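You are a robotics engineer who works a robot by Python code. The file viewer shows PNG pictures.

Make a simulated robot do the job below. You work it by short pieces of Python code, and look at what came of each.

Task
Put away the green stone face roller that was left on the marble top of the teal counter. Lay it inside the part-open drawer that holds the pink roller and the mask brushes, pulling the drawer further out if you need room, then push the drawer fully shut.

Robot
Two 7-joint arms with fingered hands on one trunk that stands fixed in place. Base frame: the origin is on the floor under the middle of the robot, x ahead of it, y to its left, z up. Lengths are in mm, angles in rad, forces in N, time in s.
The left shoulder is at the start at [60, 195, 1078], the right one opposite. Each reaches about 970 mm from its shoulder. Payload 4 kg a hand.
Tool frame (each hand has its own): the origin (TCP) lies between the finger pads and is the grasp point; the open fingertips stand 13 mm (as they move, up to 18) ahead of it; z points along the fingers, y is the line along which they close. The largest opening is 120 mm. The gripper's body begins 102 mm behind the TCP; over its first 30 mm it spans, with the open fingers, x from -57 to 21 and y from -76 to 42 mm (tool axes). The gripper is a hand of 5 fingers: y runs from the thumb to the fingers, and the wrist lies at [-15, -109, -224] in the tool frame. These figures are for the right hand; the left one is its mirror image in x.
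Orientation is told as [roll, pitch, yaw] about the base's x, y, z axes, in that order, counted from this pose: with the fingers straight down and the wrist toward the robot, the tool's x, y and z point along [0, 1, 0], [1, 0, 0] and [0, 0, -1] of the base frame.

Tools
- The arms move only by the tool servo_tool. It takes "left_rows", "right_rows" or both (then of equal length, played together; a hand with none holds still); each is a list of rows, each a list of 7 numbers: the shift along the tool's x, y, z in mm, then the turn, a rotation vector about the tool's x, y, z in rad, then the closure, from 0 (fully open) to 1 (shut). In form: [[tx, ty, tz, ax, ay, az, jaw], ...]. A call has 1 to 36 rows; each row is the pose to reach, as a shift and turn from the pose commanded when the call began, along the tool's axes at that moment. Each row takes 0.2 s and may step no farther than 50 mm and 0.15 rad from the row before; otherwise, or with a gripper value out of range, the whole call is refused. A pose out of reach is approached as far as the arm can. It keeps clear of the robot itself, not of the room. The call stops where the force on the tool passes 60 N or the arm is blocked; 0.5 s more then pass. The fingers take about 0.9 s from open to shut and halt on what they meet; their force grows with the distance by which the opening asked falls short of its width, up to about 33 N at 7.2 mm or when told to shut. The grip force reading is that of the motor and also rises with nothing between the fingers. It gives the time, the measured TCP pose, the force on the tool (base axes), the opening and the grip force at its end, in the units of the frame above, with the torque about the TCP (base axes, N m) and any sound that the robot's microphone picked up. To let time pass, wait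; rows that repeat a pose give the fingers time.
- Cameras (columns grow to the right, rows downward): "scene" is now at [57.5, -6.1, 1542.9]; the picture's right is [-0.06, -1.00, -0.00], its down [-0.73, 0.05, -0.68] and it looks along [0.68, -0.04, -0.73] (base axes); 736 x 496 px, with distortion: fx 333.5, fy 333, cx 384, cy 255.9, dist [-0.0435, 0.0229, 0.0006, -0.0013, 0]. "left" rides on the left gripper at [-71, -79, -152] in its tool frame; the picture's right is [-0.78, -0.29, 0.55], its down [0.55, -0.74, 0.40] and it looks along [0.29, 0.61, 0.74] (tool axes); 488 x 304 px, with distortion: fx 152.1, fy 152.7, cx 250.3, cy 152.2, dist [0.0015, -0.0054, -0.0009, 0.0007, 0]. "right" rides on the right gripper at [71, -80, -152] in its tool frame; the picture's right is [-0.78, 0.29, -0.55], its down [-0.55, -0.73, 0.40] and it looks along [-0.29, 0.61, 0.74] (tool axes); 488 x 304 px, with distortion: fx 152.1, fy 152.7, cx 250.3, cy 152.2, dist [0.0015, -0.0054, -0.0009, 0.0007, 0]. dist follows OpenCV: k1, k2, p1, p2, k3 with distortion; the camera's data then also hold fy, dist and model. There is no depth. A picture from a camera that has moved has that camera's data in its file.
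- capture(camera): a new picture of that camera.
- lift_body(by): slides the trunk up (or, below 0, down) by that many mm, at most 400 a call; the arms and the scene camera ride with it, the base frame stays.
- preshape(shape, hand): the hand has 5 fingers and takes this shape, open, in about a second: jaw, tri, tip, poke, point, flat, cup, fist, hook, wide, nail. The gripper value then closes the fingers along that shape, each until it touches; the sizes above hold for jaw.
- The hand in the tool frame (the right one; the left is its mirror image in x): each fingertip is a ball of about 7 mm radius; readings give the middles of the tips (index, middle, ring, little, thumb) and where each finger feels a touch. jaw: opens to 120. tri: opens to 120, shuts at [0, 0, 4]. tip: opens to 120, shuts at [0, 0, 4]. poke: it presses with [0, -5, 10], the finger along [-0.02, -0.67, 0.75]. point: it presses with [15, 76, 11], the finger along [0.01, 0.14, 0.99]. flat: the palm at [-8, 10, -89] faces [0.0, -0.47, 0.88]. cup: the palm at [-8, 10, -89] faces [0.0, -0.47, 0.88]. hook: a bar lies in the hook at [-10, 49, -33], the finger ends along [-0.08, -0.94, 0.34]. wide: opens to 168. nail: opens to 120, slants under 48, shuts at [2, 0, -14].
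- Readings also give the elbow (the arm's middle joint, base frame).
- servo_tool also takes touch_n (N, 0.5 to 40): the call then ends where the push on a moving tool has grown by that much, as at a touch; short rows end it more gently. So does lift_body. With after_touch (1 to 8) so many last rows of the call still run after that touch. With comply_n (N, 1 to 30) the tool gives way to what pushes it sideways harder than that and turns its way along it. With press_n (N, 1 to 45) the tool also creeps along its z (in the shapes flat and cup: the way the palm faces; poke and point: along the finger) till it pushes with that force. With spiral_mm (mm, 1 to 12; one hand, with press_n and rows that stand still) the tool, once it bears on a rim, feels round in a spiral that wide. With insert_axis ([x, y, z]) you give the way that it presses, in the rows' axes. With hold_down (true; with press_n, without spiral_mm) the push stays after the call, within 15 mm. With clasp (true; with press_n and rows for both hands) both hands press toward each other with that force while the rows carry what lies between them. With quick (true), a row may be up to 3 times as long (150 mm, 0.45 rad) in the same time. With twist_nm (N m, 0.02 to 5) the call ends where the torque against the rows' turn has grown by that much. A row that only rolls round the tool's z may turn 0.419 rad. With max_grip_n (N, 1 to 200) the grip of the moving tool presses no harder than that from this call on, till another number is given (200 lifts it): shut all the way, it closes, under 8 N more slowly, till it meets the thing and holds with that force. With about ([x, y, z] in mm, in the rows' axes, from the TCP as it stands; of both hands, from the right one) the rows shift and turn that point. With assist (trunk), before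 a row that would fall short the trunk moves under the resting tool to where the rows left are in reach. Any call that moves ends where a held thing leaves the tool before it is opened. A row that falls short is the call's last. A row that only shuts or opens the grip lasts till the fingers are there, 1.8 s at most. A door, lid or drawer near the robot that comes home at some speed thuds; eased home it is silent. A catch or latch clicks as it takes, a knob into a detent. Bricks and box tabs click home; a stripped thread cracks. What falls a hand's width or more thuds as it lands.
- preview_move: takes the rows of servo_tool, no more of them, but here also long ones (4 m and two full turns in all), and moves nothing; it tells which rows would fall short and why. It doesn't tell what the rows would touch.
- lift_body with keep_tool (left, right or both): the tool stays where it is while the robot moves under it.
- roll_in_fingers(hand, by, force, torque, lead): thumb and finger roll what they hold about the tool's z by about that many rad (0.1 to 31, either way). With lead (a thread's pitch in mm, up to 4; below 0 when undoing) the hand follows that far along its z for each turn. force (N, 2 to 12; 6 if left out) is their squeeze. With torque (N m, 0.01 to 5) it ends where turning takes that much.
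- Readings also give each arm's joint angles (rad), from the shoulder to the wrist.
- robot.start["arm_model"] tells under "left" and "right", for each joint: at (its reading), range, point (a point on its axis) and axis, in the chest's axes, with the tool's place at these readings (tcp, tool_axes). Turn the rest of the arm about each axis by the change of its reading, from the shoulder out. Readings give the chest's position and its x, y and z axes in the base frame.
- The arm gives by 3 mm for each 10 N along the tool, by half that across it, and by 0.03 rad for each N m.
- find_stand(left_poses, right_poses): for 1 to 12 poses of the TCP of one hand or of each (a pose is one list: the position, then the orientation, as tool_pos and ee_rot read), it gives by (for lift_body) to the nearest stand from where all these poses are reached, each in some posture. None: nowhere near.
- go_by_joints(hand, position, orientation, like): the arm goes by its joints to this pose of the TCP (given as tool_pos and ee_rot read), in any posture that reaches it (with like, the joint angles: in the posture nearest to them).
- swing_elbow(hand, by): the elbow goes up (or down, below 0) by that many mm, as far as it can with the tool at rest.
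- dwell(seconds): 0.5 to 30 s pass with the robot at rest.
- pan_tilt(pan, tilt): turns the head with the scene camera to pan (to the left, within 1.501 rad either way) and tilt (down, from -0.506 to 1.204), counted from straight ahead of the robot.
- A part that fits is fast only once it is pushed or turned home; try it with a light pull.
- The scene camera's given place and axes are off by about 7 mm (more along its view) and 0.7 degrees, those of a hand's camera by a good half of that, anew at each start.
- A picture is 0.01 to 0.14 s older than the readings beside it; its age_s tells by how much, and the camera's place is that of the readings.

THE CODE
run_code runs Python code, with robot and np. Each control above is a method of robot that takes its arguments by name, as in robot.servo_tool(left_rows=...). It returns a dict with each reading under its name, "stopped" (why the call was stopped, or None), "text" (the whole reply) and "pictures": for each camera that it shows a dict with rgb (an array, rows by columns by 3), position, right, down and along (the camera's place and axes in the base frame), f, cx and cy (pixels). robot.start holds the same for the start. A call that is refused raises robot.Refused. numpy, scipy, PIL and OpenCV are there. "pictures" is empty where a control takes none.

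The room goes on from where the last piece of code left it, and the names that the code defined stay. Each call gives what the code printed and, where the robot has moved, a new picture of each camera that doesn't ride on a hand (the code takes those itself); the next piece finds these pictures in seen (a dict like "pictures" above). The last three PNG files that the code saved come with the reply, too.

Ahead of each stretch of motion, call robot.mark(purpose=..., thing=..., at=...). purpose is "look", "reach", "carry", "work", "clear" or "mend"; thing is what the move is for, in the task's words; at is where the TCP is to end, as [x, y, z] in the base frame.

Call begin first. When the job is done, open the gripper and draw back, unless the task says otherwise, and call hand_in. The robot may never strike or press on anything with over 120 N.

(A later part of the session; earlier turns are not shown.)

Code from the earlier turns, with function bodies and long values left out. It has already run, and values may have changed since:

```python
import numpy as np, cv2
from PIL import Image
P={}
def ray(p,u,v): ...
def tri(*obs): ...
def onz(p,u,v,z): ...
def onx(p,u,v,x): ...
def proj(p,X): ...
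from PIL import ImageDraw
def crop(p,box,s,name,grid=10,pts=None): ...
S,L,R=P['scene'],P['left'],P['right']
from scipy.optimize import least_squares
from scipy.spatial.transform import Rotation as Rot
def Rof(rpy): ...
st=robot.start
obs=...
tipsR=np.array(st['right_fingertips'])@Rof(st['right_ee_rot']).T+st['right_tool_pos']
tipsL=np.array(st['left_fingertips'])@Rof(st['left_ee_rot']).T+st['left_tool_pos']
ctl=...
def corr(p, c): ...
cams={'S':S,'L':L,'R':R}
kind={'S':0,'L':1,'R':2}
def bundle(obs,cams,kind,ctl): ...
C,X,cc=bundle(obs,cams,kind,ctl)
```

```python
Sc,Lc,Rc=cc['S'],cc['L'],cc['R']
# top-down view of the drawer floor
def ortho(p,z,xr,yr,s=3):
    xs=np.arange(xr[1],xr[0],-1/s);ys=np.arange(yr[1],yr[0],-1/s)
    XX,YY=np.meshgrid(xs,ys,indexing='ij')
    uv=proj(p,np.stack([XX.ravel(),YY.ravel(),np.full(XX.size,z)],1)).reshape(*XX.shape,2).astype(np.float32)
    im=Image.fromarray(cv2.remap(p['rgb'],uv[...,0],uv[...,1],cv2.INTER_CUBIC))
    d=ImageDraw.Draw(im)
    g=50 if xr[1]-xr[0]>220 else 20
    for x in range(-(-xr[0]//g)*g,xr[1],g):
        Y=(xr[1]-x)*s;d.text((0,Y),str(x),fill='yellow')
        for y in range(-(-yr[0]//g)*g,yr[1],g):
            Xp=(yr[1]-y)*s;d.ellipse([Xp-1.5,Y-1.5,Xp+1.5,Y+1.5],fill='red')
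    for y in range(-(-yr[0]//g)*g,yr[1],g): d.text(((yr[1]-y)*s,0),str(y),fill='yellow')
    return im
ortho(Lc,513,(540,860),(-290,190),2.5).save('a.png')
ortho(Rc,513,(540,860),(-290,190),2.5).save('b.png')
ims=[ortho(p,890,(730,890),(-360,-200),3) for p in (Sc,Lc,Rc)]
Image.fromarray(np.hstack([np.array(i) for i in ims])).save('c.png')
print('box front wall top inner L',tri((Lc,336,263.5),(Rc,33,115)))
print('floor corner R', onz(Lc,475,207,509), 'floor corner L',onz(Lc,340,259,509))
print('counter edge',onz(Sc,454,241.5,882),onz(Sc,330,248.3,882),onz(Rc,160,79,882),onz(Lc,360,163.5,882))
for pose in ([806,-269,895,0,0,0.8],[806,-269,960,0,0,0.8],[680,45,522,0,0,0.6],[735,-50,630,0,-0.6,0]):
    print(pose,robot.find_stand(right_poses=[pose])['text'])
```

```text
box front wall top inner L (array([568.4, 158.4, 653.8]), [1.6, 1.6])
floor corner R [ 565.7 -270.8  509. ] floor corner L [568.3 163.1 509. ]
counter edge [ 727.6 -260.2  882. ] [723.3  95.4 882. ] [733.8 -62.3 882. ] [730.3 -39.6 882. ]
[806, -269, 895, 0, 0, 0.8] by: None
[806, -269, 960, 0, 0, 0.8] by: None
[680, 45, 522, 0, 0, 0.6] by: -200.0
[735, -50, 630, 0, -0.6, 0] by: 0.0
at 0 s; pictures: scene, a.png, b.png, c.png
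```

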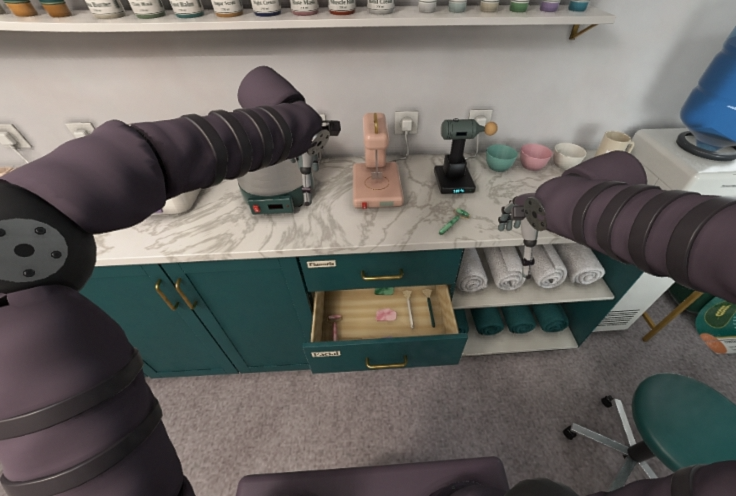

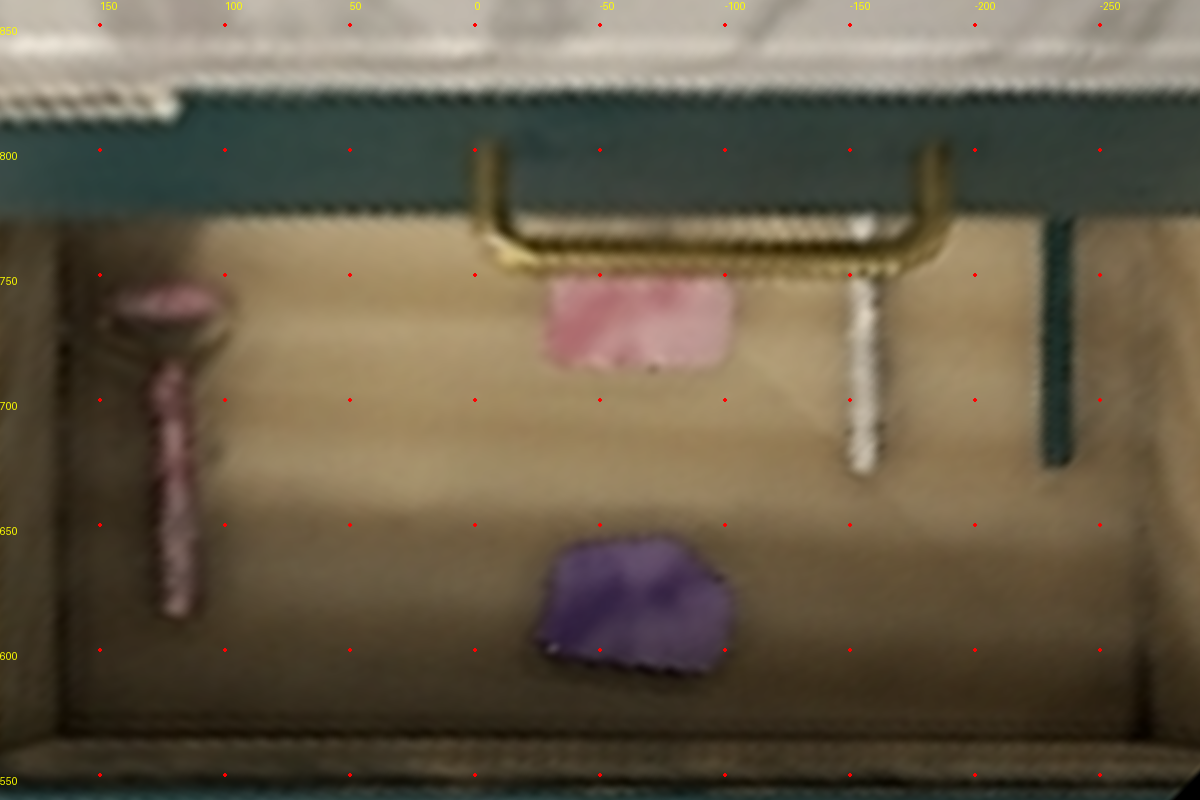

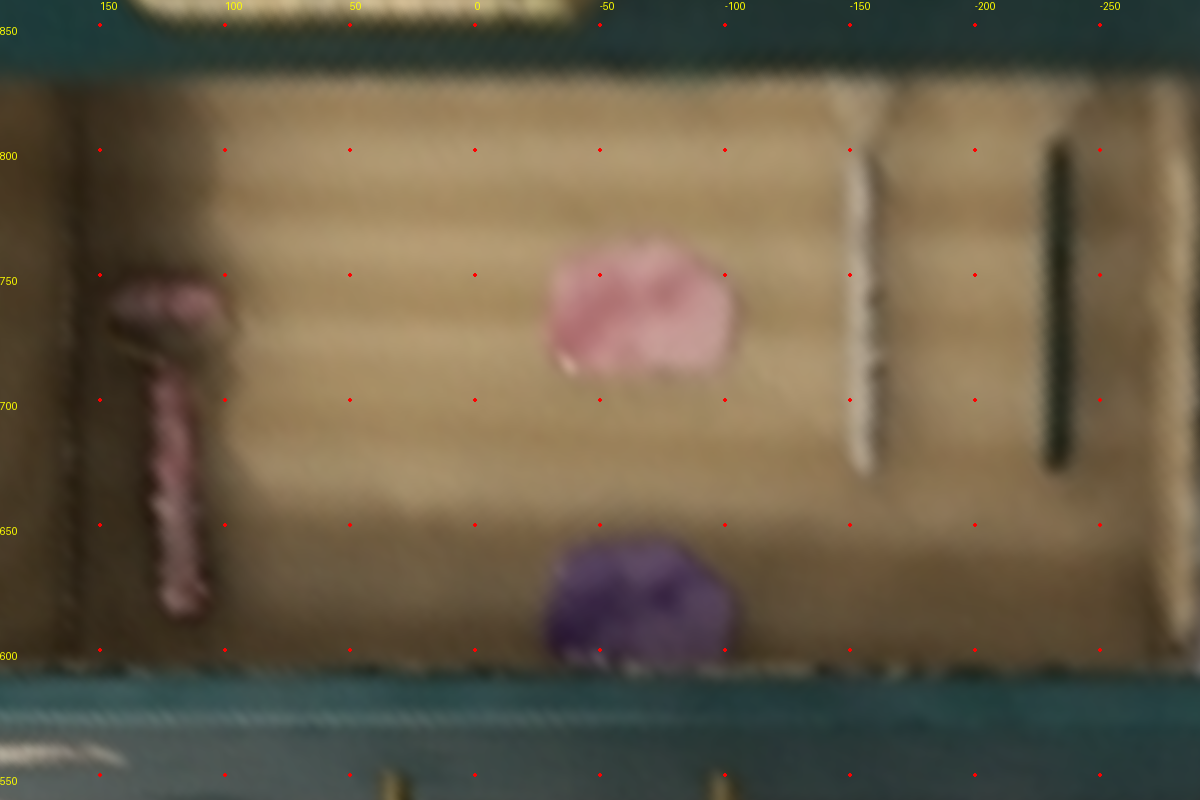

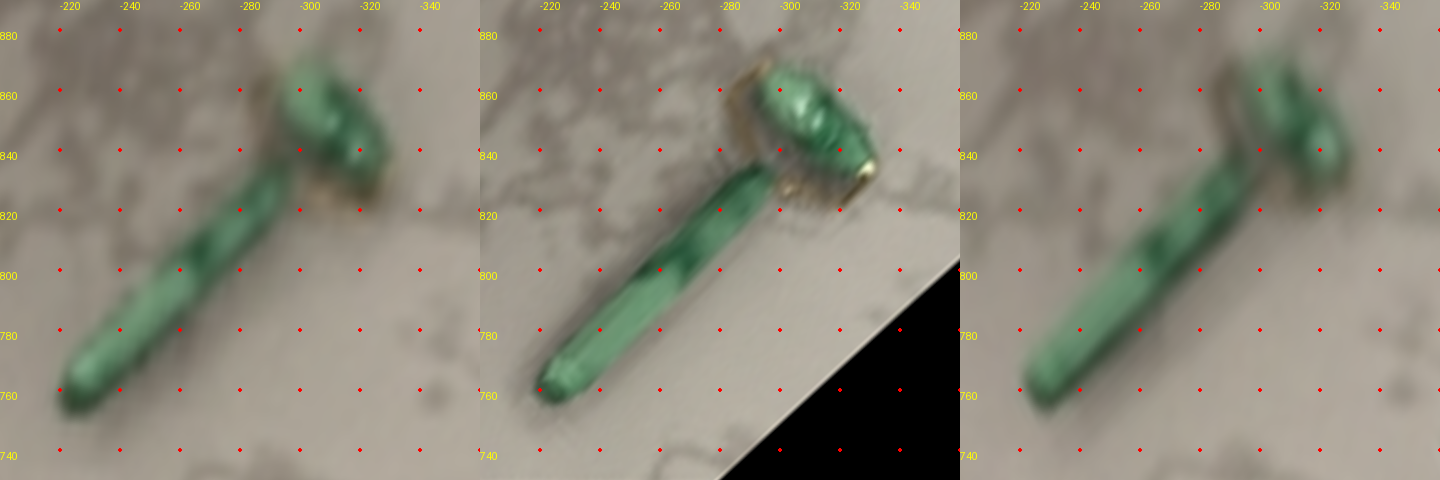

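```python
AM=st['arm_model'];CH=np.array(st['chest position']);CA=np.array(st['chest axes']).T
def fk(h,q,ch=CH):
    m=AM[h];Rm=np.eye(3);t=np.zeros(3);pts=[]
    for i in range(7):
        a=np.array(m['axis'][i]);a/=np.linalg.norm(a);p=np.array(m['point'][i])
        pts.append(Rm@p+t)
        Ri=Rot.from_rotvec(a*(q[i]-m['at'][i])).as_matrix()
        t=Rm@(p-Ri@p)+t;Rm=Rm@Ri
    return CA@(Rm@np.array(m['tcp'])+t)+ch, CA@Rm@np.array(m['tool_axes']).T, np.array(pts)@CA.T+ch
q0=np.array(AM['right']['at'])
for q4 in (0.035,0.2,0.4,0.6,0.8,1.0,1.3):
    q=q0.copy();q[3]=q4;_,_,pts=fk('right',q);print(q4,np.linalg.norm(pts[5]-pts[1]))
def ik(h,pos,Rm,qs,ch=CH):
    rg=np.array(AM[h]['range'])
    def f(q):
        p,Rq,_=fk(h,q,ch)
        return np.r_[p-pos,300*Rot.from_matrix(Rq@Rm.T).as_rotvec(),0.5*(q-qs)]
    s=least_squares(f,np.clip(qs,rg[:,0]+.06,rg[:,1]-.06),bounds=(rg[:,0]+.05,rg[:,1]-.05))
    return s.x,np.linalg.norm(s.fun[:6])
def Rt(yaw,lean=0,side=0):
    # yaw about base z; lean about tool x (+ = fingers point more along tool +y); side about tool y
    return Rof([0,0,yaw])@Rot.from_rotvec([-lean,0,0]).as_matrix()@Rot.from_rotvec([0,side,0]).as_matrix()
def rpy(Rm): return Rot.from_matrix(Rm@Rof([0,0,0]).T).as_euler('xyz')
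for lean,side in ((0,0),(.1,0),(.15,0),(.2,0),(0,-.1),(0,-.2),(.1,-.1),(.15,-.1),(.2,-.15)):
    Rm=Rt(.795,lean,side);pos=np.array([806,-269,895.])
    q,e=ik('right',pos,Rm,q0);w=pos+Rm@[-15,-109,-224]
    print(lean,side,Rm[:,2].round(2),round(np.linalg.norm(w-[60,-195,1078])),q.round(2),round(e,1),robot.find_stand(right_poses=[list(pos)+list(rpy(Rm))])['text'])
```

```text
0.035 710.765200390362
0.2 716.4504176244553
0.4 716.8446468414825
0.6 710.118149147438
0.8 696.3393383593875
1.0 675.6485060964793
1.3 632.1329512440095
0 0 [ 0.  0. -1.] 701 [ 0.38  1.14  0.78  0.76 -0.61  0.98 -0.77] 0.0 by: None
0.1 0 [ 0.07  0.07 -1.  ] 689 [ 0.46  1.11  0.82  0.87 -0.56  0.87 -0.82] 0.0 by: None
0.15 0 [ 0.1   0.11 -0.99] 684 [ 0.51  1.1   0.86  0.92 -0.54  0.83 -0.84] 0.0 by: 0.0
0.2 0 [ 0.14  0.14 -0.98] 679 [ 0.55  1.1   0.9   0.96 -0.52  0.78 -0.87] 0.0 by: 0.0
0 -0.1 [ 0.07 -0.07 -1.  ] 682 [ 0.4   1.05  0.71  0.96 -0.64  0.8  -0.73] 0.0 by: 0.0
0 -0.2 [ 0.14 -0.14 -0.98] 663 [ 0.41  0.98  0.65  1.13 -0.71  0.65 -0.66] 0.0 by: 0.0
0.1 -0.1 [ 0.14  0.   -0.99] 670 [ 0.49  1.03  0.78  1.06 -0.61  0.71 -0.76] 0.0 by: 0.0
0.15 -0.1 [ 0.18  0.04 -0.98] 664 [ 0.53  1.03  0.82  1.1  -0.61  0.66 -0.78] 0.0 by: 0.0
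0.2 -0.15 [ 0.24  0.04 -0.97] 649 [ 0.05  0.92 -0.42  1.28 -1.92 -0.7   1.09] 0.0 by: 0.0
at 0 s; pictures: scene
```

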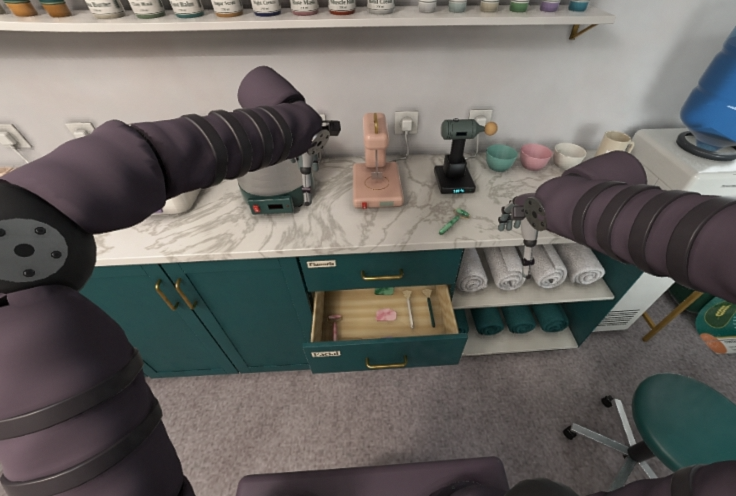

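```python
from scipy.spatial.transform import Slerp
from scipy.interpolate import CubicSpline, PchipInterpolator
cur={'right':(np.array(st['right_tool_pos']),Rof(st['right_ee_rot'])),'left':(np.array(st['left_tool_pos']),Rof(st['left_ee_rot']))}
def torows(poses,h='right',base=None):
    p0,R0=base or cur[h]
    return [[*map(float,R0.T@(np.array(p)-p0)),*map(float,Rot.from_matrix(R0.T@Rm).as_rotvec()),float(j)] for p,Rm,j in poses]
def bez(ctrl,t):
    c=[np.array(x,float) for x in ctrl]
    while len(c)>1: c=[(1-t)*a+t*b for a,b in zip(c,c[1:])]
    return c[0]
def ease(n,k=0.25):
    v=np.minimum(1,np.minimum((np.arange(n)+.7)/(k*n),(n-np.arange(n)-.3)/(k*n)));return np.cumsum(v)/v.sum()
def curve(ctrl,R0,R1,j0,j1,n,rspan=(0,1),jspan=(0,1)):
    ts=np.linspace(0,1,300);pp=np.array([bez(ctrl,t) for t in ts]);s=np.r_[0,np.cumsum(np.linalg.norm(np.diff(pp,axis=0),axis=1))];s/=s[-1]
    sl=Slerp([0,1],Rot.from_matrix([R0,R1]));out=[]
    for u in ease(n):
        p=np.array([np.interp(u,s,pp[:,i]) for i in range(3)])
        a=np.clip((u-rspan[0])/(rspan[1]-rspan[0]),0,1);b=np.clip((u-jspan[0])/(jspan[1]-jspan[0]),0,1)
        out.append((p,sl(a).as_matrix(),j0+(j1-j0)*b))
    return out
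def steps(rows):
    r=np.vstack([np.zeros(7),rows]);return np.linalg.norm(np.diff(r[:,:3],axis=0),axis=1).max().round(1),np.linalg.norm(np.diff(r[:,3:6],axis=0),axis=1).max().round(3)
for lean,side in ((0,0),(0.05,-0.05)):
    Rg=Rt(.795,lean,side)
    poses=[((806,-269,950),Rg,.7),((806,-269,895),Rg,.7),((806,-269,940),Rg,.7),((650,-200,940),Rg,.7),((620,40,760),Rt(.6),.7),((660,45,600),Rt(.6,-.1),.7),((680,45,522),Rt(.6,-.1),.7)]
    print(robot.preview_move(right_rows=torows(poses))['text'])
```

```text
every row is in reach
right fingertips at the last pose, as now bent (base frame): [[731.0, 88.0, 511.0], [741.0, 74.0, 511.0], [751.0, 61.0, 516.0], [762.0, 50.0, 534.0], [625.0, 8.0, 527.0]]
every row is in reach
right fingertips at the last pose, as now bent (base frame): [[731.0, 88.0, 511.0], [741.0, 74.0, 511.0], [751.0, 61.0, 516.0], [762.0, 50.0, 534.0], [625.0, 8.0, 527.0]]
at 0 s; pictures: scene
```

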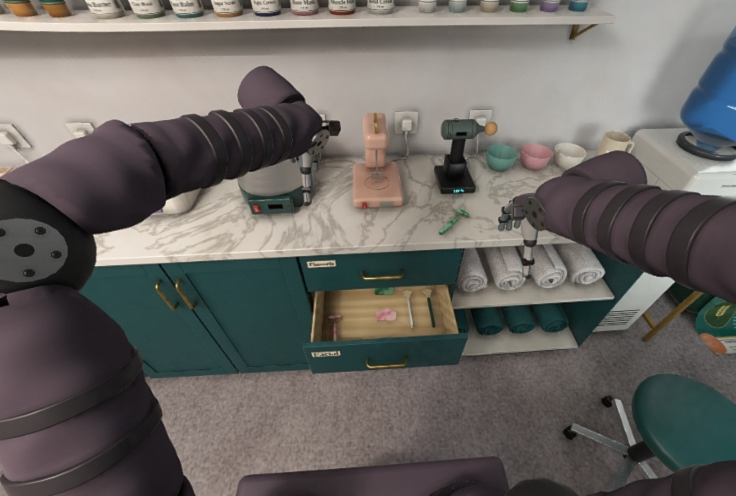

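```python
def go(poses,h='right',**kw):
    rows=torows(poses,h)
    r=robot.servo_tool(**{h+'_rows':rows},**kw)
    if r['stopped']: cur[h]=(np.array(r[h+'_tool_pos']),Rof(r[h+'_ee_rot']))
    else: cur[h]=(np.array(poses[-1][0],float),poses[-1][1])
    print(r['text']);return r
def shot(c):
    p=robot.capture(camera=c)['pictures'][c]
    return corr(p,C[{'scene':0,'left':1,'right':2}[c]])
Rg=Rt(.795,.04,-.02)
pre=np.array([804,-268,940.])
poses=curve([cur['right'][0],(700,-282,1040),(790,-270,1000),pre],cur['right'][1],Rg,0,.68,13,rspan=(0,.9),jspan=(0.1,.9))
print(steps(torows(poses)),robot.preview_move(right_rows=torows(poses))['text'])
robot.mark(purpose='reach',thing='green stone face roller',at=[805,-268,895])
r1=go(poses)
R1=shot('right');L1=shot('left');S1=shot('scene')
pts=[X[k] for k in('tail','neck','dark','head','headL','headR')]
crop(R1,(120,60,400,290),4,'a.png',pts=pts,grid=20)
crop(L1,(340,0,488,150),6,'b.png',pts=pts)
```

```text
(np.float64(34.1), np.float64(0.087)) every row is in reach
right fingertips at the last pose, as now bent (base frame): [[846.0, -214.0, 939.0], [858.0, -226.0, 939.0], [871.0, -237.0, 944.0], [882.0, -247.0, 963.0], [757.0, -314.0, 936.0]]
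time: 4.2
left_tool_pos: [691.0, 111.9, 1124.6]
left_ee_rot: [0.0, 0.002, 0.0]
left_contact_force: [-0.3, 0.6, 0.5]
left_torque: [0.01, 0.02, -0.03]
left_opening: 119.6
left_grasp_force: 0.1
left_shape: jaw
left_fingertips: [[-6.0, 67.0, 4.8], [10.0, 66.9, 5.0], [28.0, 67.4, -0.4], [43.3, 68.8, -18.1], [0.6, -67.2, 2.1]]
left_joint angles: [-0.232, 0.438, 0.194, 1.569, -0.878, 0.796, 0.796]
left_elbow: [237.1, 253.6, 1378.8]
right_tool_pos: [804.2, -267.3, 940.6]
right_ee_rot: [-0.02, -0.038, 0.793]
right_contact_force: [0.1, -0.2, 0.5]
right_torque: [0.02, -0.02, 0.0]
right_opening: 38.4
right_grasp_force: 0.1
right_shape: jaw
right_fingertips: [[6.5, 26.6, 4.7], [-10.8, 27.2, 5.0], [-26.8, 26.9, -0.1], [-42.7, 30.3, -15.3], [0.3, -28.5, 3.2]]
right_joint angles: [0.305, 1.007, 0.56, 0.806, -0.342, 0.937, -0.845]
right_elbow: [369.1, -318.6, 1205.2]
right joints allow a turn about the tool's z of: [2.269, -0.175]
trunk travel left (down, up): [-500.0, 90.0]
chest position: [3.0, 0.6, 1076.8]
chest axes: [[1.0, 0.0, -0.0028], [0.0, 1.0, 0.0005], [0.0028, -0.0005, 1.0]]
head pan, tilt: [-0.065, 0.824]
at 4 s; pictures: scene, a.png, b.png
```

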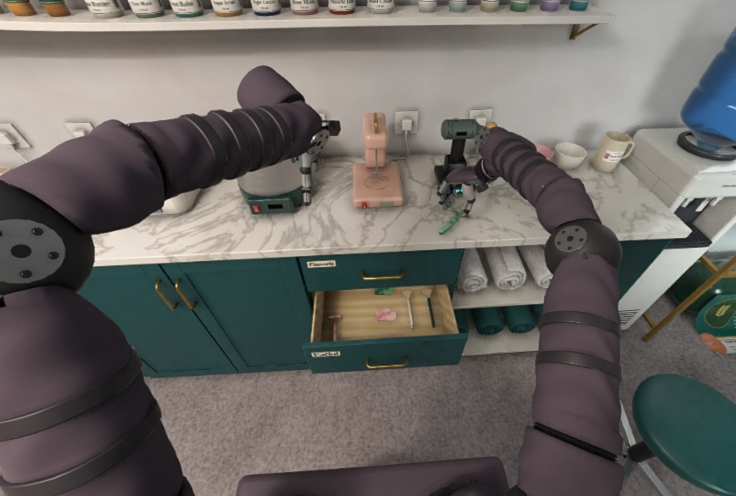

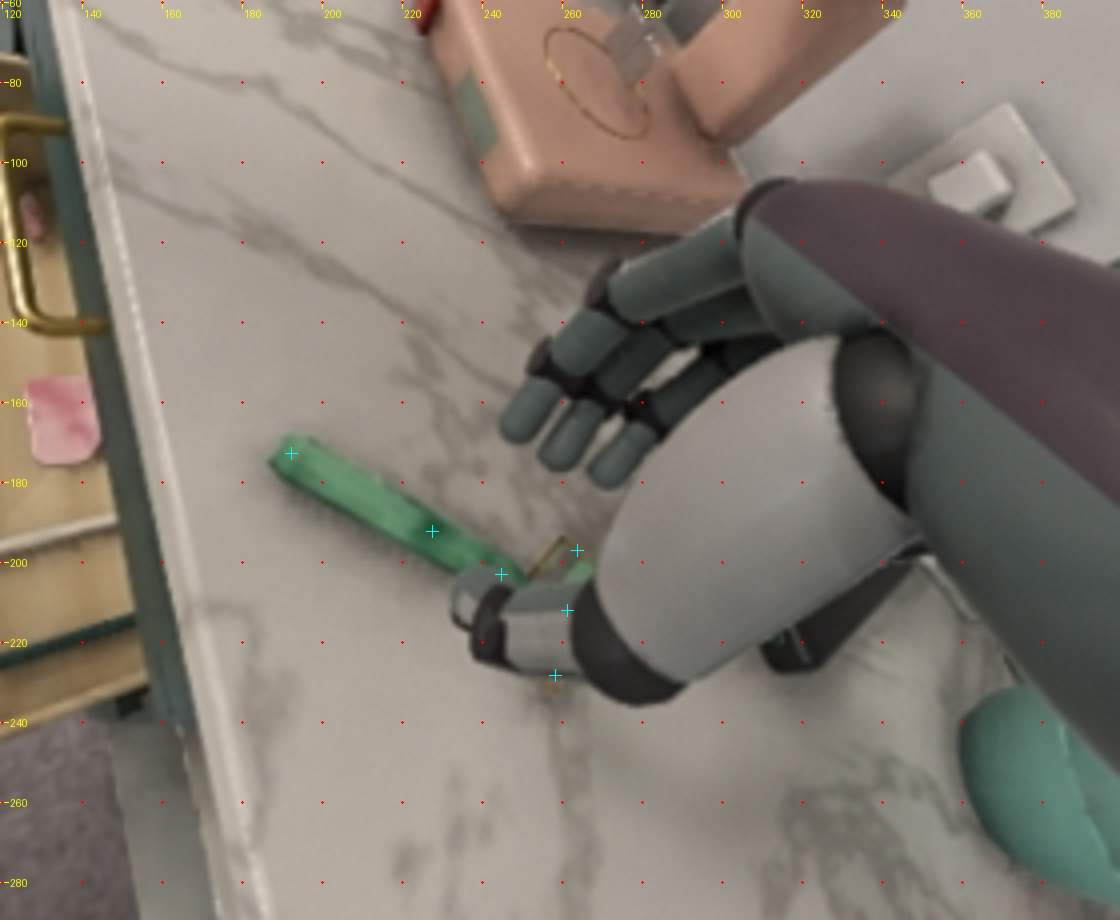

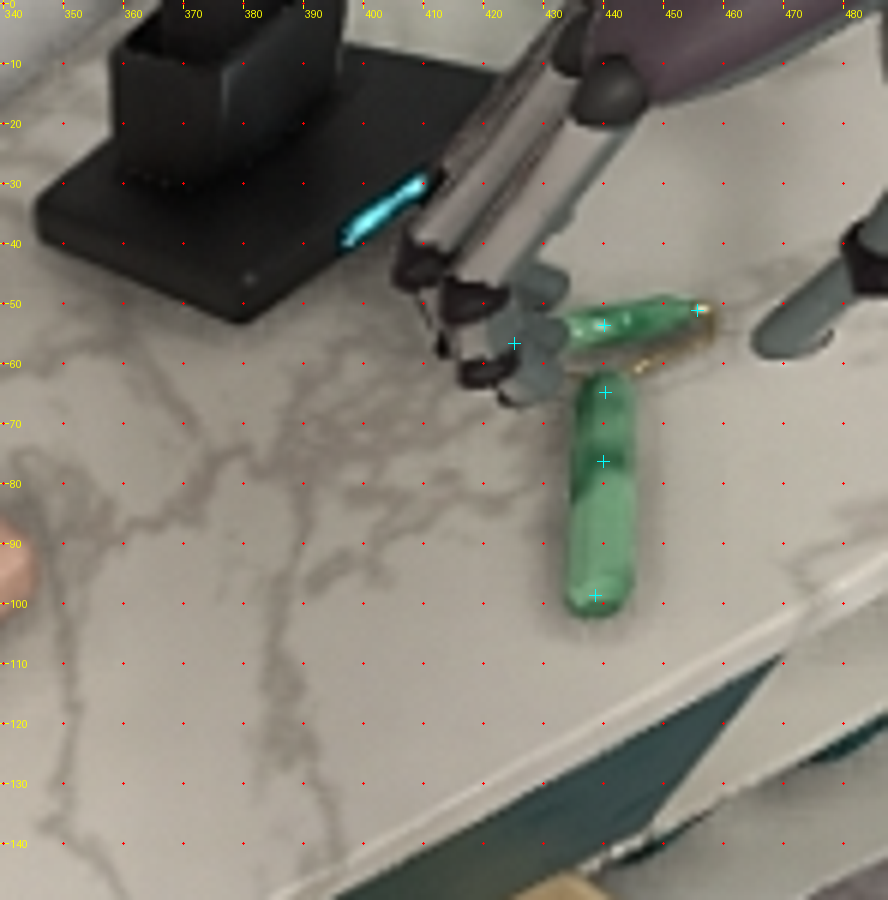

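```python
gp=np.array([805.3,-268.3,0])
poses=[(np.r_[gp[:2],z],Rg,j) for z,j in ((930,.69),(920,.70),(911,.71),(904,.72),(900,.72),(897.5,.72),(895.5,.72),(893.5,.72),(891.5,.72),(890,.72))]
r2=go(poses,touch_n=2.5)
R2=shot('right');L2=shot('left')
crop(R2,(150,100,330,260),6,'a.png',pts=pts,grid=20)
crop(L2,(340,0,488,150),6,'b.png',pts=pts)
```

```text
time: 7.6
left_tool_pos: [691.0, 112.1, 1124.5]
left_ee_rot: [0.0, 0.002, 0.0]
left_contact_force: [-0.8, 0.4, 0.4]
left_torque: [0.01, 0.0, 0.0]
left_opening: 119.6
left_grasp_force: 0.0
left_shape: jaw
left_fingertips: [[-6.0, 67.0, 4.8], [10.0, 66.9, 5.0], [28.0, 67.4, -0.4], [43.3, 68.8, -18.1], [0.6, -67.2, 2.1]]
left_joint angles: [-0.232, 0.438, 0.194, 1.569, -0.878, 0.796, 0.794]
left_elbow: [235.3, 250.6, 1377.9]
right_tool_pos: [804.8, -266.7, 894.0]
right_ee_rot: [-0.02, -0.037, 0.792]
right_contact_force: [-0.5, 1.2, 2.1]
right_torque: [-0.04, 0.05, 0.0]
right_opening: 32.2
right_grasp_force: 0.1
right_shape: jaw
right_fingertips: [[6.0, 24.0, 5.2], [-11.9, 24.3, 5.1], [-27.3, 23.6, -0.3], [-42.1, 26.6, -15.4], [0.0, -24.3, 3.8]]
right_touch: [-, -, -, -, [5.6, -26.8, 13.1]]
right_joint angles: [0.328, 1.058, 0.548, 0.831, -0.339, 0.869, -0.876]
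right_elbow: [373.6, -323.5, 1182.0]
right joints allow a turn about the tool's z of: [2.269, -0.175]
trunk travel left (down, up): [-500.0, 90.0]
chest position: [2.8, 0.7, 1076.8]
chest axes: [[1.0, 0.0001, -0.0026], [-0.0001, 1.0, 0.0004], [0.0026, -0.0004, 1.0]]
head pan, tilt: [-0.065, 0.824]
stopped in row 10 (right hand): the force on the tool changed by as much as was asked; the commanded pose now lies on the row's line, as far along as the tool got
at 8 s; pictures: scene, a.png, b.png
```

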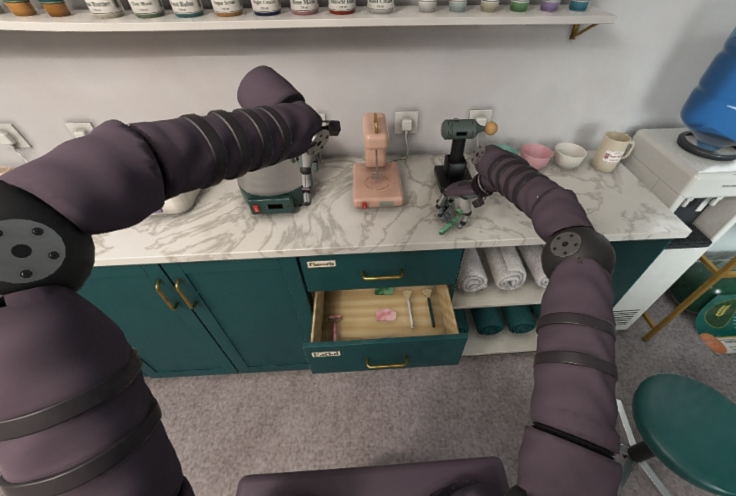

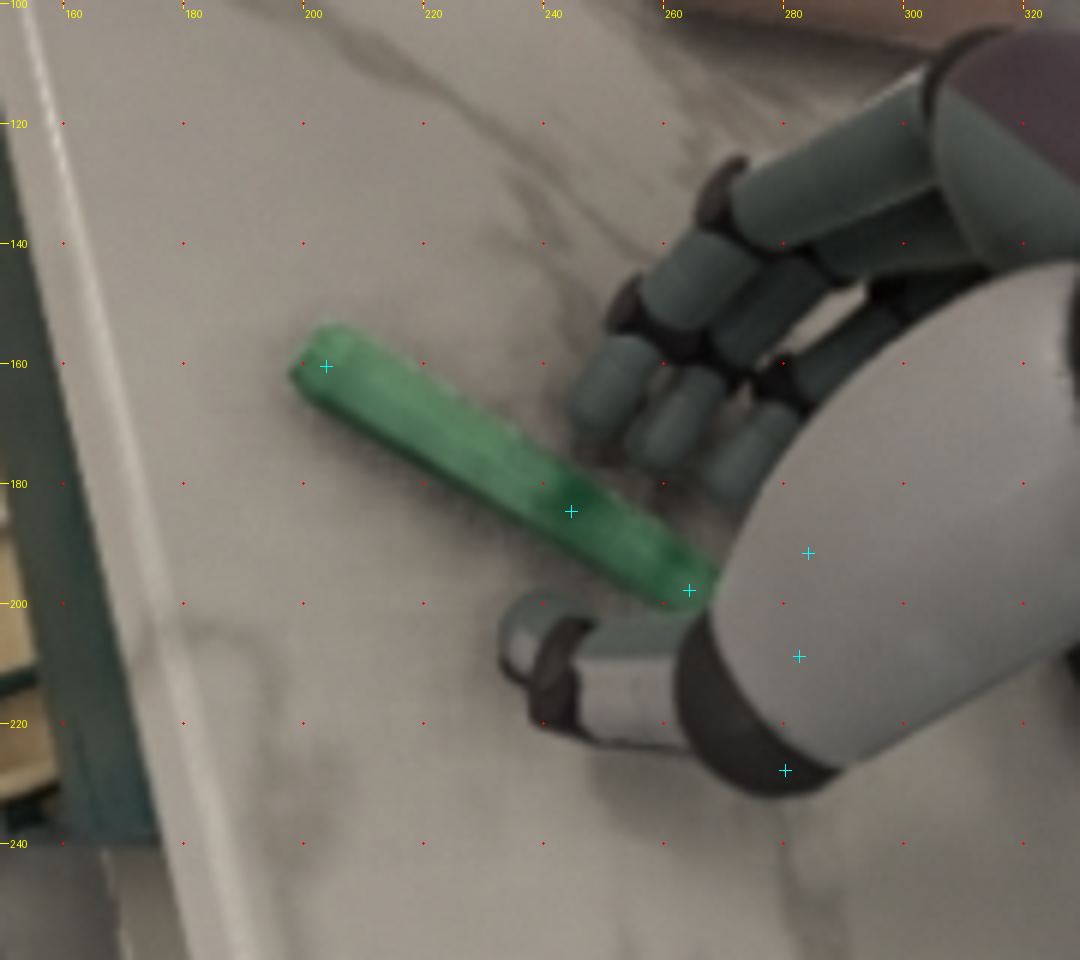

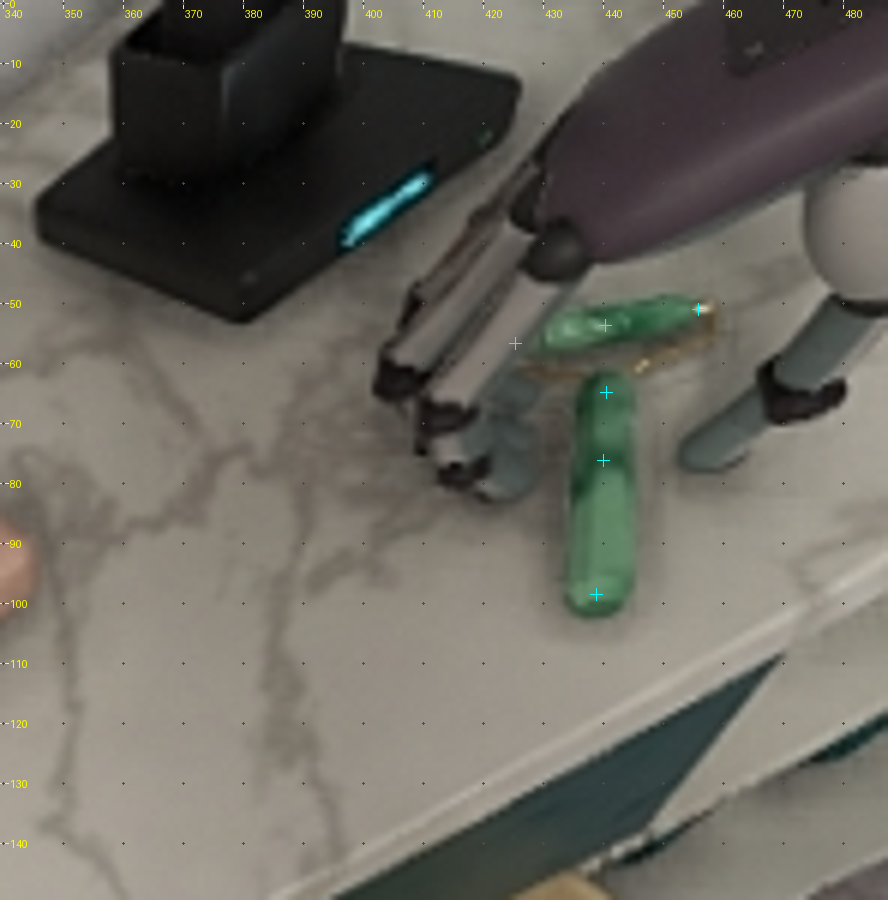

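```python
p0=cur['right'][0].copy();Rg2=Rt(.793,0.0,-.02)
poses=[(p0+[0,0,-.4],Rg2,.8),(p0+[0,0,-.8],Rg2,.9),(p0+[0,0,-.8],Rg2,1),(p0+[0,0,-.8],Rg2,1)]
r3=go(poses,max_grip_n=14)
R3=shot('right');L3=shot('left')
crop(R3,(150,100,330,260),6,'a.png',pts=pts,grid=20)
crop(L3,(340,0,488,150),6,'b.png',pts=pts)
```

```text
time: 9.2
left_tool_pos: [691.0, 112.0, 1124.6]
left_ee_rot: [0.0, 0.002, 0.0]
left_contact_force: [0.4, 0.8, 0.3]
left_mean force: [-0.04, -0.1, -0.22]
left_torque: [-0.02, 0.02, -0.03]
left_opening: 119.6
left_grasp_force: 0.0
left_shape: jaw
left_fingertips: [[-6.0, 67.0, 4.8], [10.0, 66.9, 5.0], [28.0, 67.4, -0.4], [43.3, 68.8, -18.1], [0.6, -67.2, 2.1]]
left_joint angles: [-0.232, 0.438, 0.194, 1.571, -0.878, 0.796, 0.796]
left_elbow: [236.0, 252.9, 1381.7]
right_tool_pos: [804.2, -267.3, 893.6]
right_ee_rot: [-0.023, -0.004, 0.793]
right_contact_force: [-0.5, -0.5, 0.7]
right_mean force: [0.23, 0.29, 0.46]
right_torque: [0.04, -0.01, -0.02]
right_opening: 14.6
right_grasp_force: 13.8
right_shape: jaw
right_fingertips: [[5.6, 15.5, 4.4], [-10.9, 15.4, 3.9], [-27.3, 13.6, -0.5], [-42.0, 14.0, -15.2], [1.0, -10.2, 2.5]]
right_touch: [[6.1, 10.0, 3.3], [-11.2, 9.7, 4.1], [-26.9, 8.9, 3.1], -, [1.3, -5.4, 3.3]]
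right_joint angles: [0.305, 1.068, 0.531, 0.806, -0.36, 0.892, -0.855]
right_elbow: [374.4, -317.9, 1185.0]
right joints allow a turn about the tool's z of: [2.094, -0.175]
trunk travel left (down, up): [-500.0, 90.0]
chest position: [3.0, 0.6, 1076.8]
chest axes: [[1.0, 0.0, -0.0028], [0.0, 1.0, 0.0004], [0.0028, -0.0004, 1.0]]
head pan, tilt: [-0.065, 0.824]
at 9 s; pictures: scene, a.png, b.png
```

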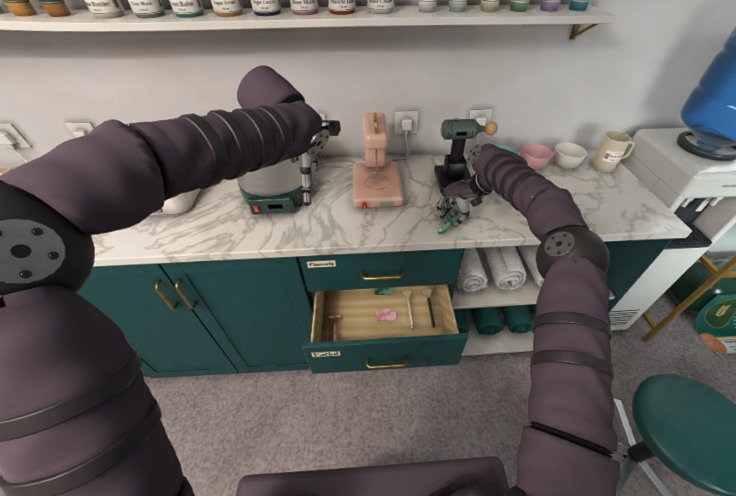

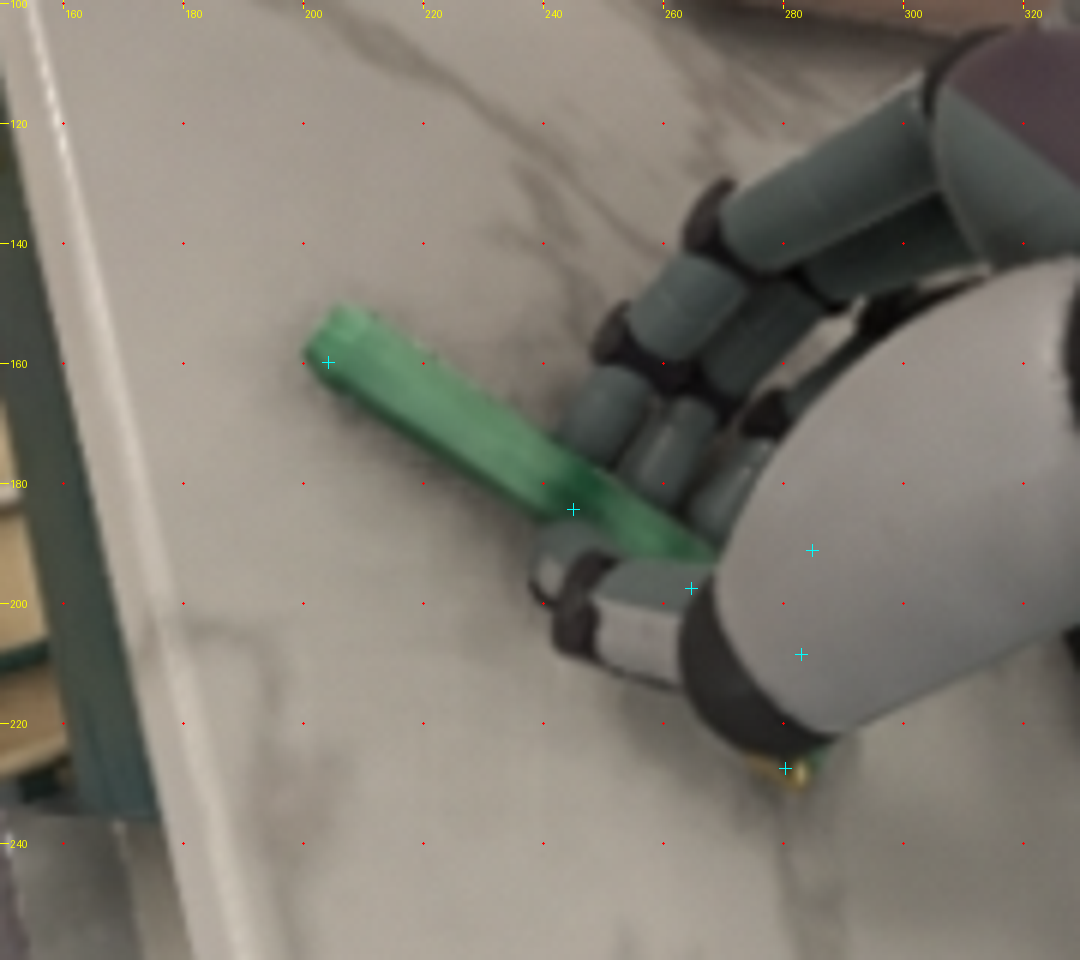

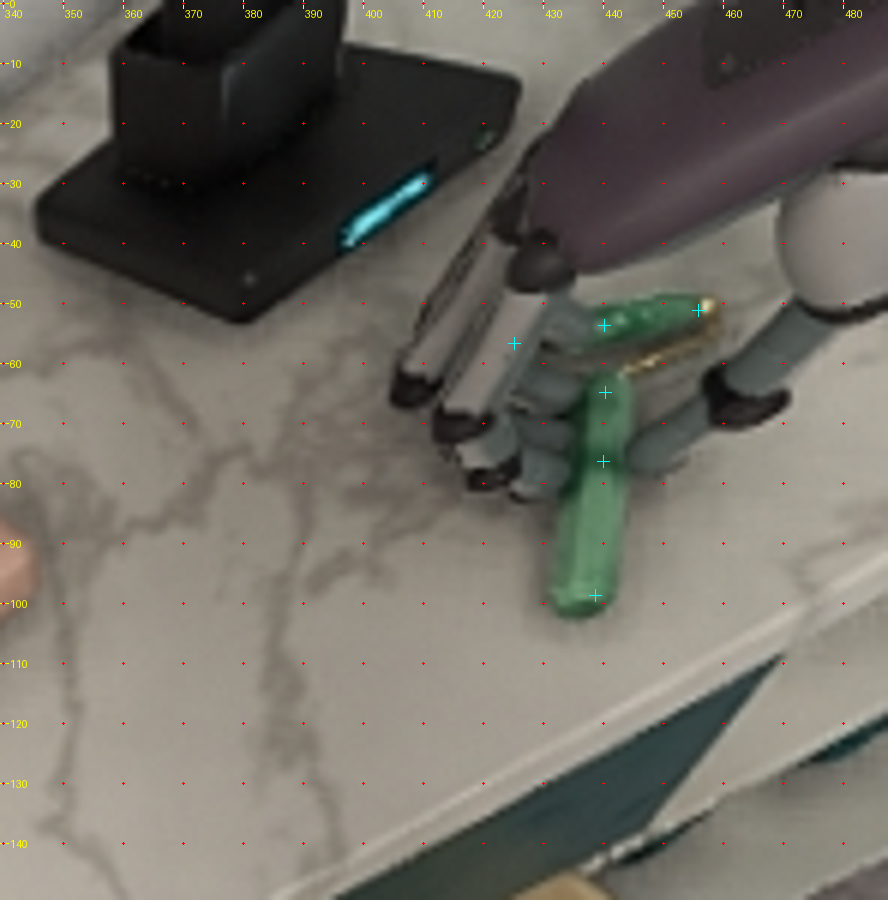

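```python
S3=shot('scene')
tp=np.array(r3['right_tool_pos']);Rm=Rof(r3['right_ee_rot'])
T=lambda v:np.array(v,float)@Rm.T+tp
mk=T([[71,-80,-152],[-15,-109,-224],[-57,42,-102],[21,42,-102],[21,-76,-132],[-57,-76,-132],[0,0,0]])
print(proj(S3,mk).round(0),proj(L3,mk).round(0))
crop(S3,(425,125,555,245),9,'a.png',pts=mk)
Image.fromarray(L3['rgb']).resize((976,608),Image.LANCZOS).save('b.png')
Image.fromarray(R3['rgb']).resize((976,608),Image.LANCZOS).save('c.png')
```

```text
[[472. 204.]
 [506. 168.]
 [455. 179.]
 [440. 191.]
 [479. 200.]
 [493. 186.]
 [452. 221.]] [[  520.    42.]
 [-2108.  1748.]
 [  427.    14.]
 [  425.    45.]
 [  526.    19.]
 [  507.   -11.]
 [  441.    75.]]
at 9 s; pictures: a.png, b.png, c.png
```

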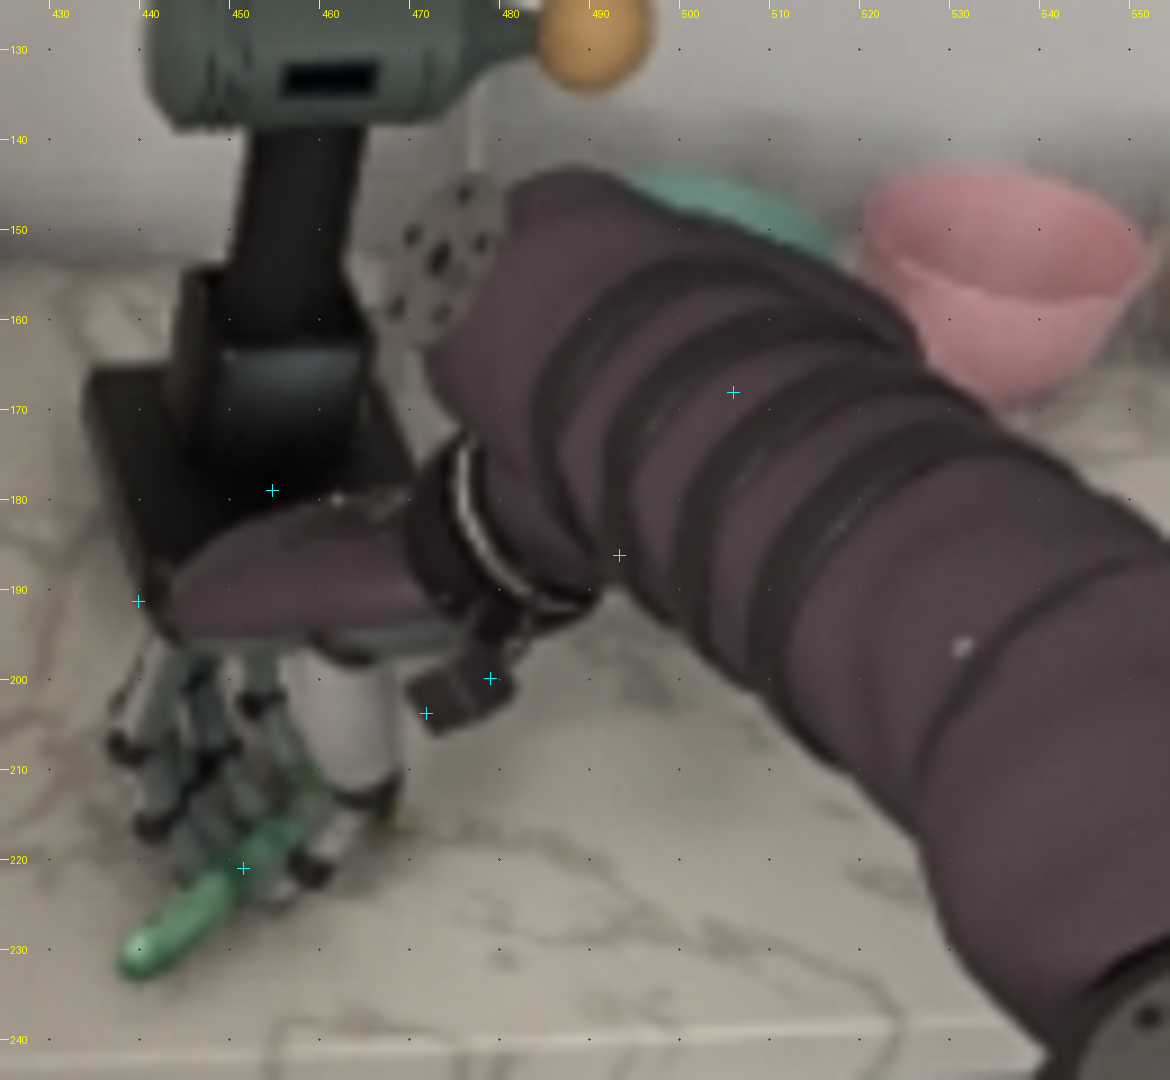

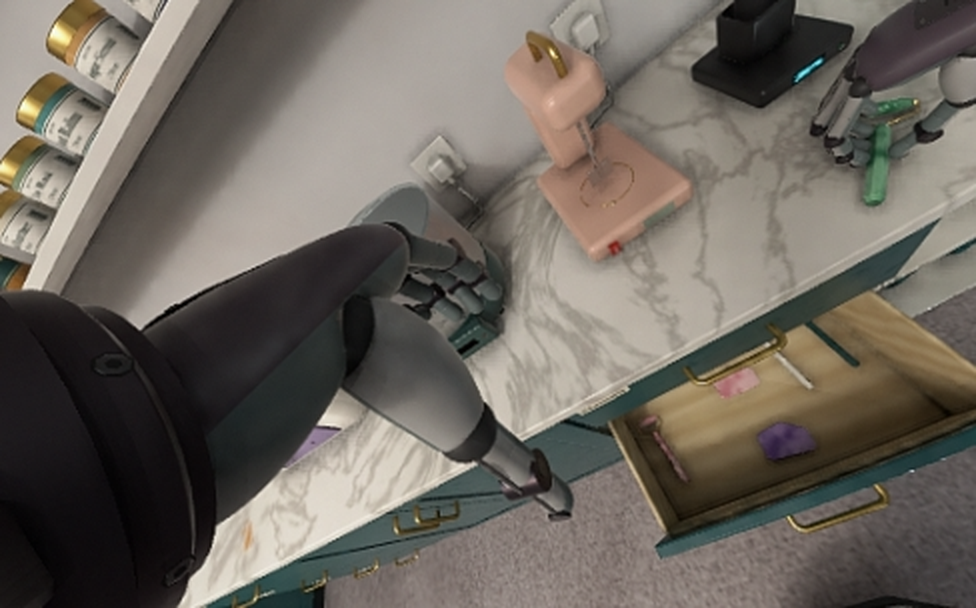

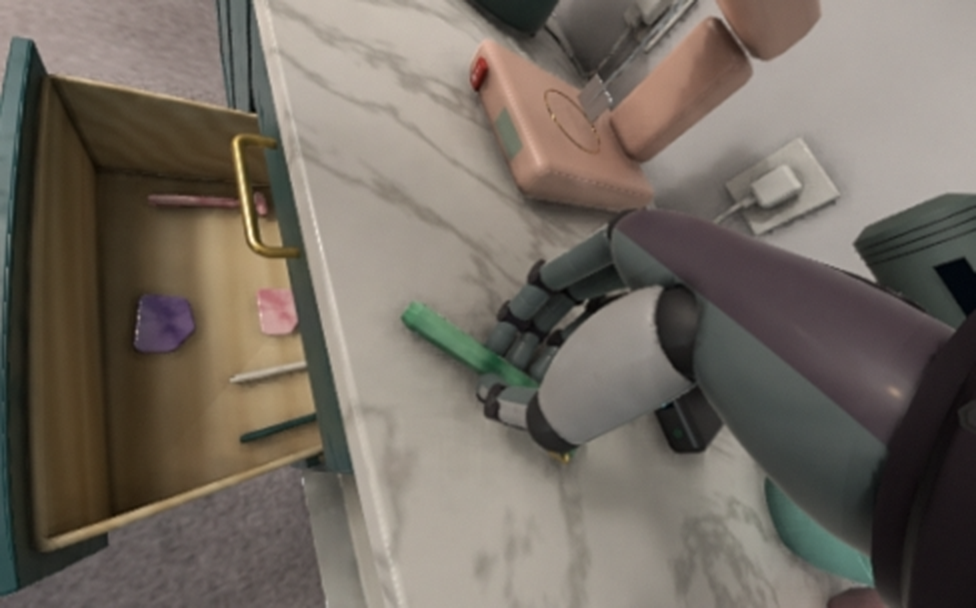

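```python
sph=[]
for x in (6,-11,-28,-45):
    sph+= [(x,15,4 if x>-40 else -15,7,'tip'),(x,36,-12,9,'dip'),(x,50,-38,10,'pip'),(x,32,-95,13,'mcp')]
for t in np.linspace(0,1,6):
    for x in (4,-18,-40): sph.append((x*(1-.3*t)-4*t,28-80*t,-100-48*t,19+5*t,'palm'))
for t in np.linspace(0,1,5): sph.append((-15,-60-49*t,-160-64*t,38+14*t,'wrist'))
sph+=[(74,-86,-160,20,'cam'),(45,-80,-172,14,'cam'),(3,-35,-90,24,'th'),(0,-45,-50,15,'th'),(0,-30,-15,10,'th'),(0,-11,3,8,'th')]
sph+=[(60,6,5,8,'roller'),(-62,-1,5,10,'roller'),(-62,22,5,7,'roller'),(-62,-24,5,7,'roller')]
SP=np.array([s[:4] for s in sph],float);SN=[s[4] for s in sph]
boxes={'front':((540,-298,484),(558,195,664)),'fwall':((558,-282,500),(569,175,654)),'upper':((741,-298,667),(1200,195,850)),
 'uhandle':((707,-116,750),(741,13,764)),'counter':((724,-900,850),(1200,900,880)),'lwall':((558,163,500),(900,176,654)),'rwall':((558,-282,500),(900,-268,654))}
def clear(pos,Rm,SP=SP,SN=SN,boxes=boxes):
    c=SP[:,:3]@Rm.T+pos;out={}
    for n,(lo,hi) in boxes.items():
        d=np.linalg.norm(np.maximum(np.maximum(np.array(lo)-c,c-np.array(hi)),0),axis=1)-SP[:,3]
        i=d.argmin();out[n]=(round(d[i]),SN[i])
    return out
for th in (15,25,35,45):
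    for lean in (0,-.08,-.15):
        Rm=Rt(np.radians(th),lean,-.02)
        best=max(((min(v[0] for v in clear(np.array([x,45,520.]),Rm).values()),x) for x in range(640,730,3)))
        o=clear(np.array([best[1],45,520.]),Rm)
        print(th,lean,best,{k:v for k,v in o.items() if v[0]<50})
Rm=Rt(np.radians(35),-.08,-.02)
for z in (520,540,560,580,600,630,660,690,720,760,800,850):
    best=max(((min(v[0] for v in clear(np.array([x,45,z*1.]),Rm).values()),x) for x in range(560,730,3)));print(z,best)
```

```text
15 0 (19, 706) {'front': (27, 'cam'), 'fwall': (22, 'cam'), 'upper': (19, 'palm'), 'uhandle': (43, 'wrist')}
15 -0.08 (23, 691) {'front': (27, 'cam'), 'fwall': (24, 'cam'), 'upper': (23, 'palm'), 'uhandle': (41, 'wrist')}
15 -0.15 (27, 679) {'front': (29, 'cam'), 'fwall': (27, 'cam'), 'upper': (27, 'palm'), 'uhandle': (38, 'wrist'), 'lwall': (49, 'cam')}
25 0 (15, 706) {'front': (20, 'cam'), 'fwall': (16, 'cam'), 'upper': (15, 'palm'), 'uhandle': (37, 'wrist')}
25 -0.08 (19, 691) {'front': (20, 'cam'), 'fwall': (19, 'cam'), 'upper': (20, 'palm'), 'uhandle': (35, 'wrist')}
25 -0.15 (22, 679) {'front': (22, 'cam'), 'fwall': (22, 'cam'), 'upper': (24, 'palm'), 'uhandle': (33, 'wrist')}
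35 0 (12, 706) {'front': (16, 'cam'), 'fwall': (13, 'cam'), 'upper': (12, 'palm'), 'uhandle': (29, 'wrist')}
35 -0.08 (16, 691) {'front': (16, 'cam'), 'fwall': (16, 'cam'), 'upper': (16, 'palm'), 'uhandle': (28, 'wrist')}
35 -0.15 (18, 682) {'front': (19, 'cam'), 'fwall': (20, 'cam'), 'upper': (18, 'palm'), 'uhandle': (24, 'wrist')}
45 0 (11, 703) {'front': (13, 'cam'), 'fwall': (11, 'cam'), 'upper': (11, 'palm'), 'uhandle': (20, 'wrist')}
45 -0.08 (14, 691) {'front': (14, 'cam'), 'fwall': (15, 'cam'), 'upper': (14, 'palm'), 'uhandle': (18, 'wrist')}
45 -0.15 (15, 682) {'front': (16, 'cam'), 'fwall': (19, 'cam'), 'upper': (16, 'palm'), 'uhandle': (15, 'wrist')}
520 (16, 692)
540 (21, 662)
560 (26, 644)
580 (26, 644)
600 (26, 644)
630 (22, 629)
660 (18, 626)
690 (27, 620)
720 (42, 593)
760 (78, 560)
800 (86, 560)
850 (85, 560)
at 9 s; pictures: none, as the robot has not moved
```

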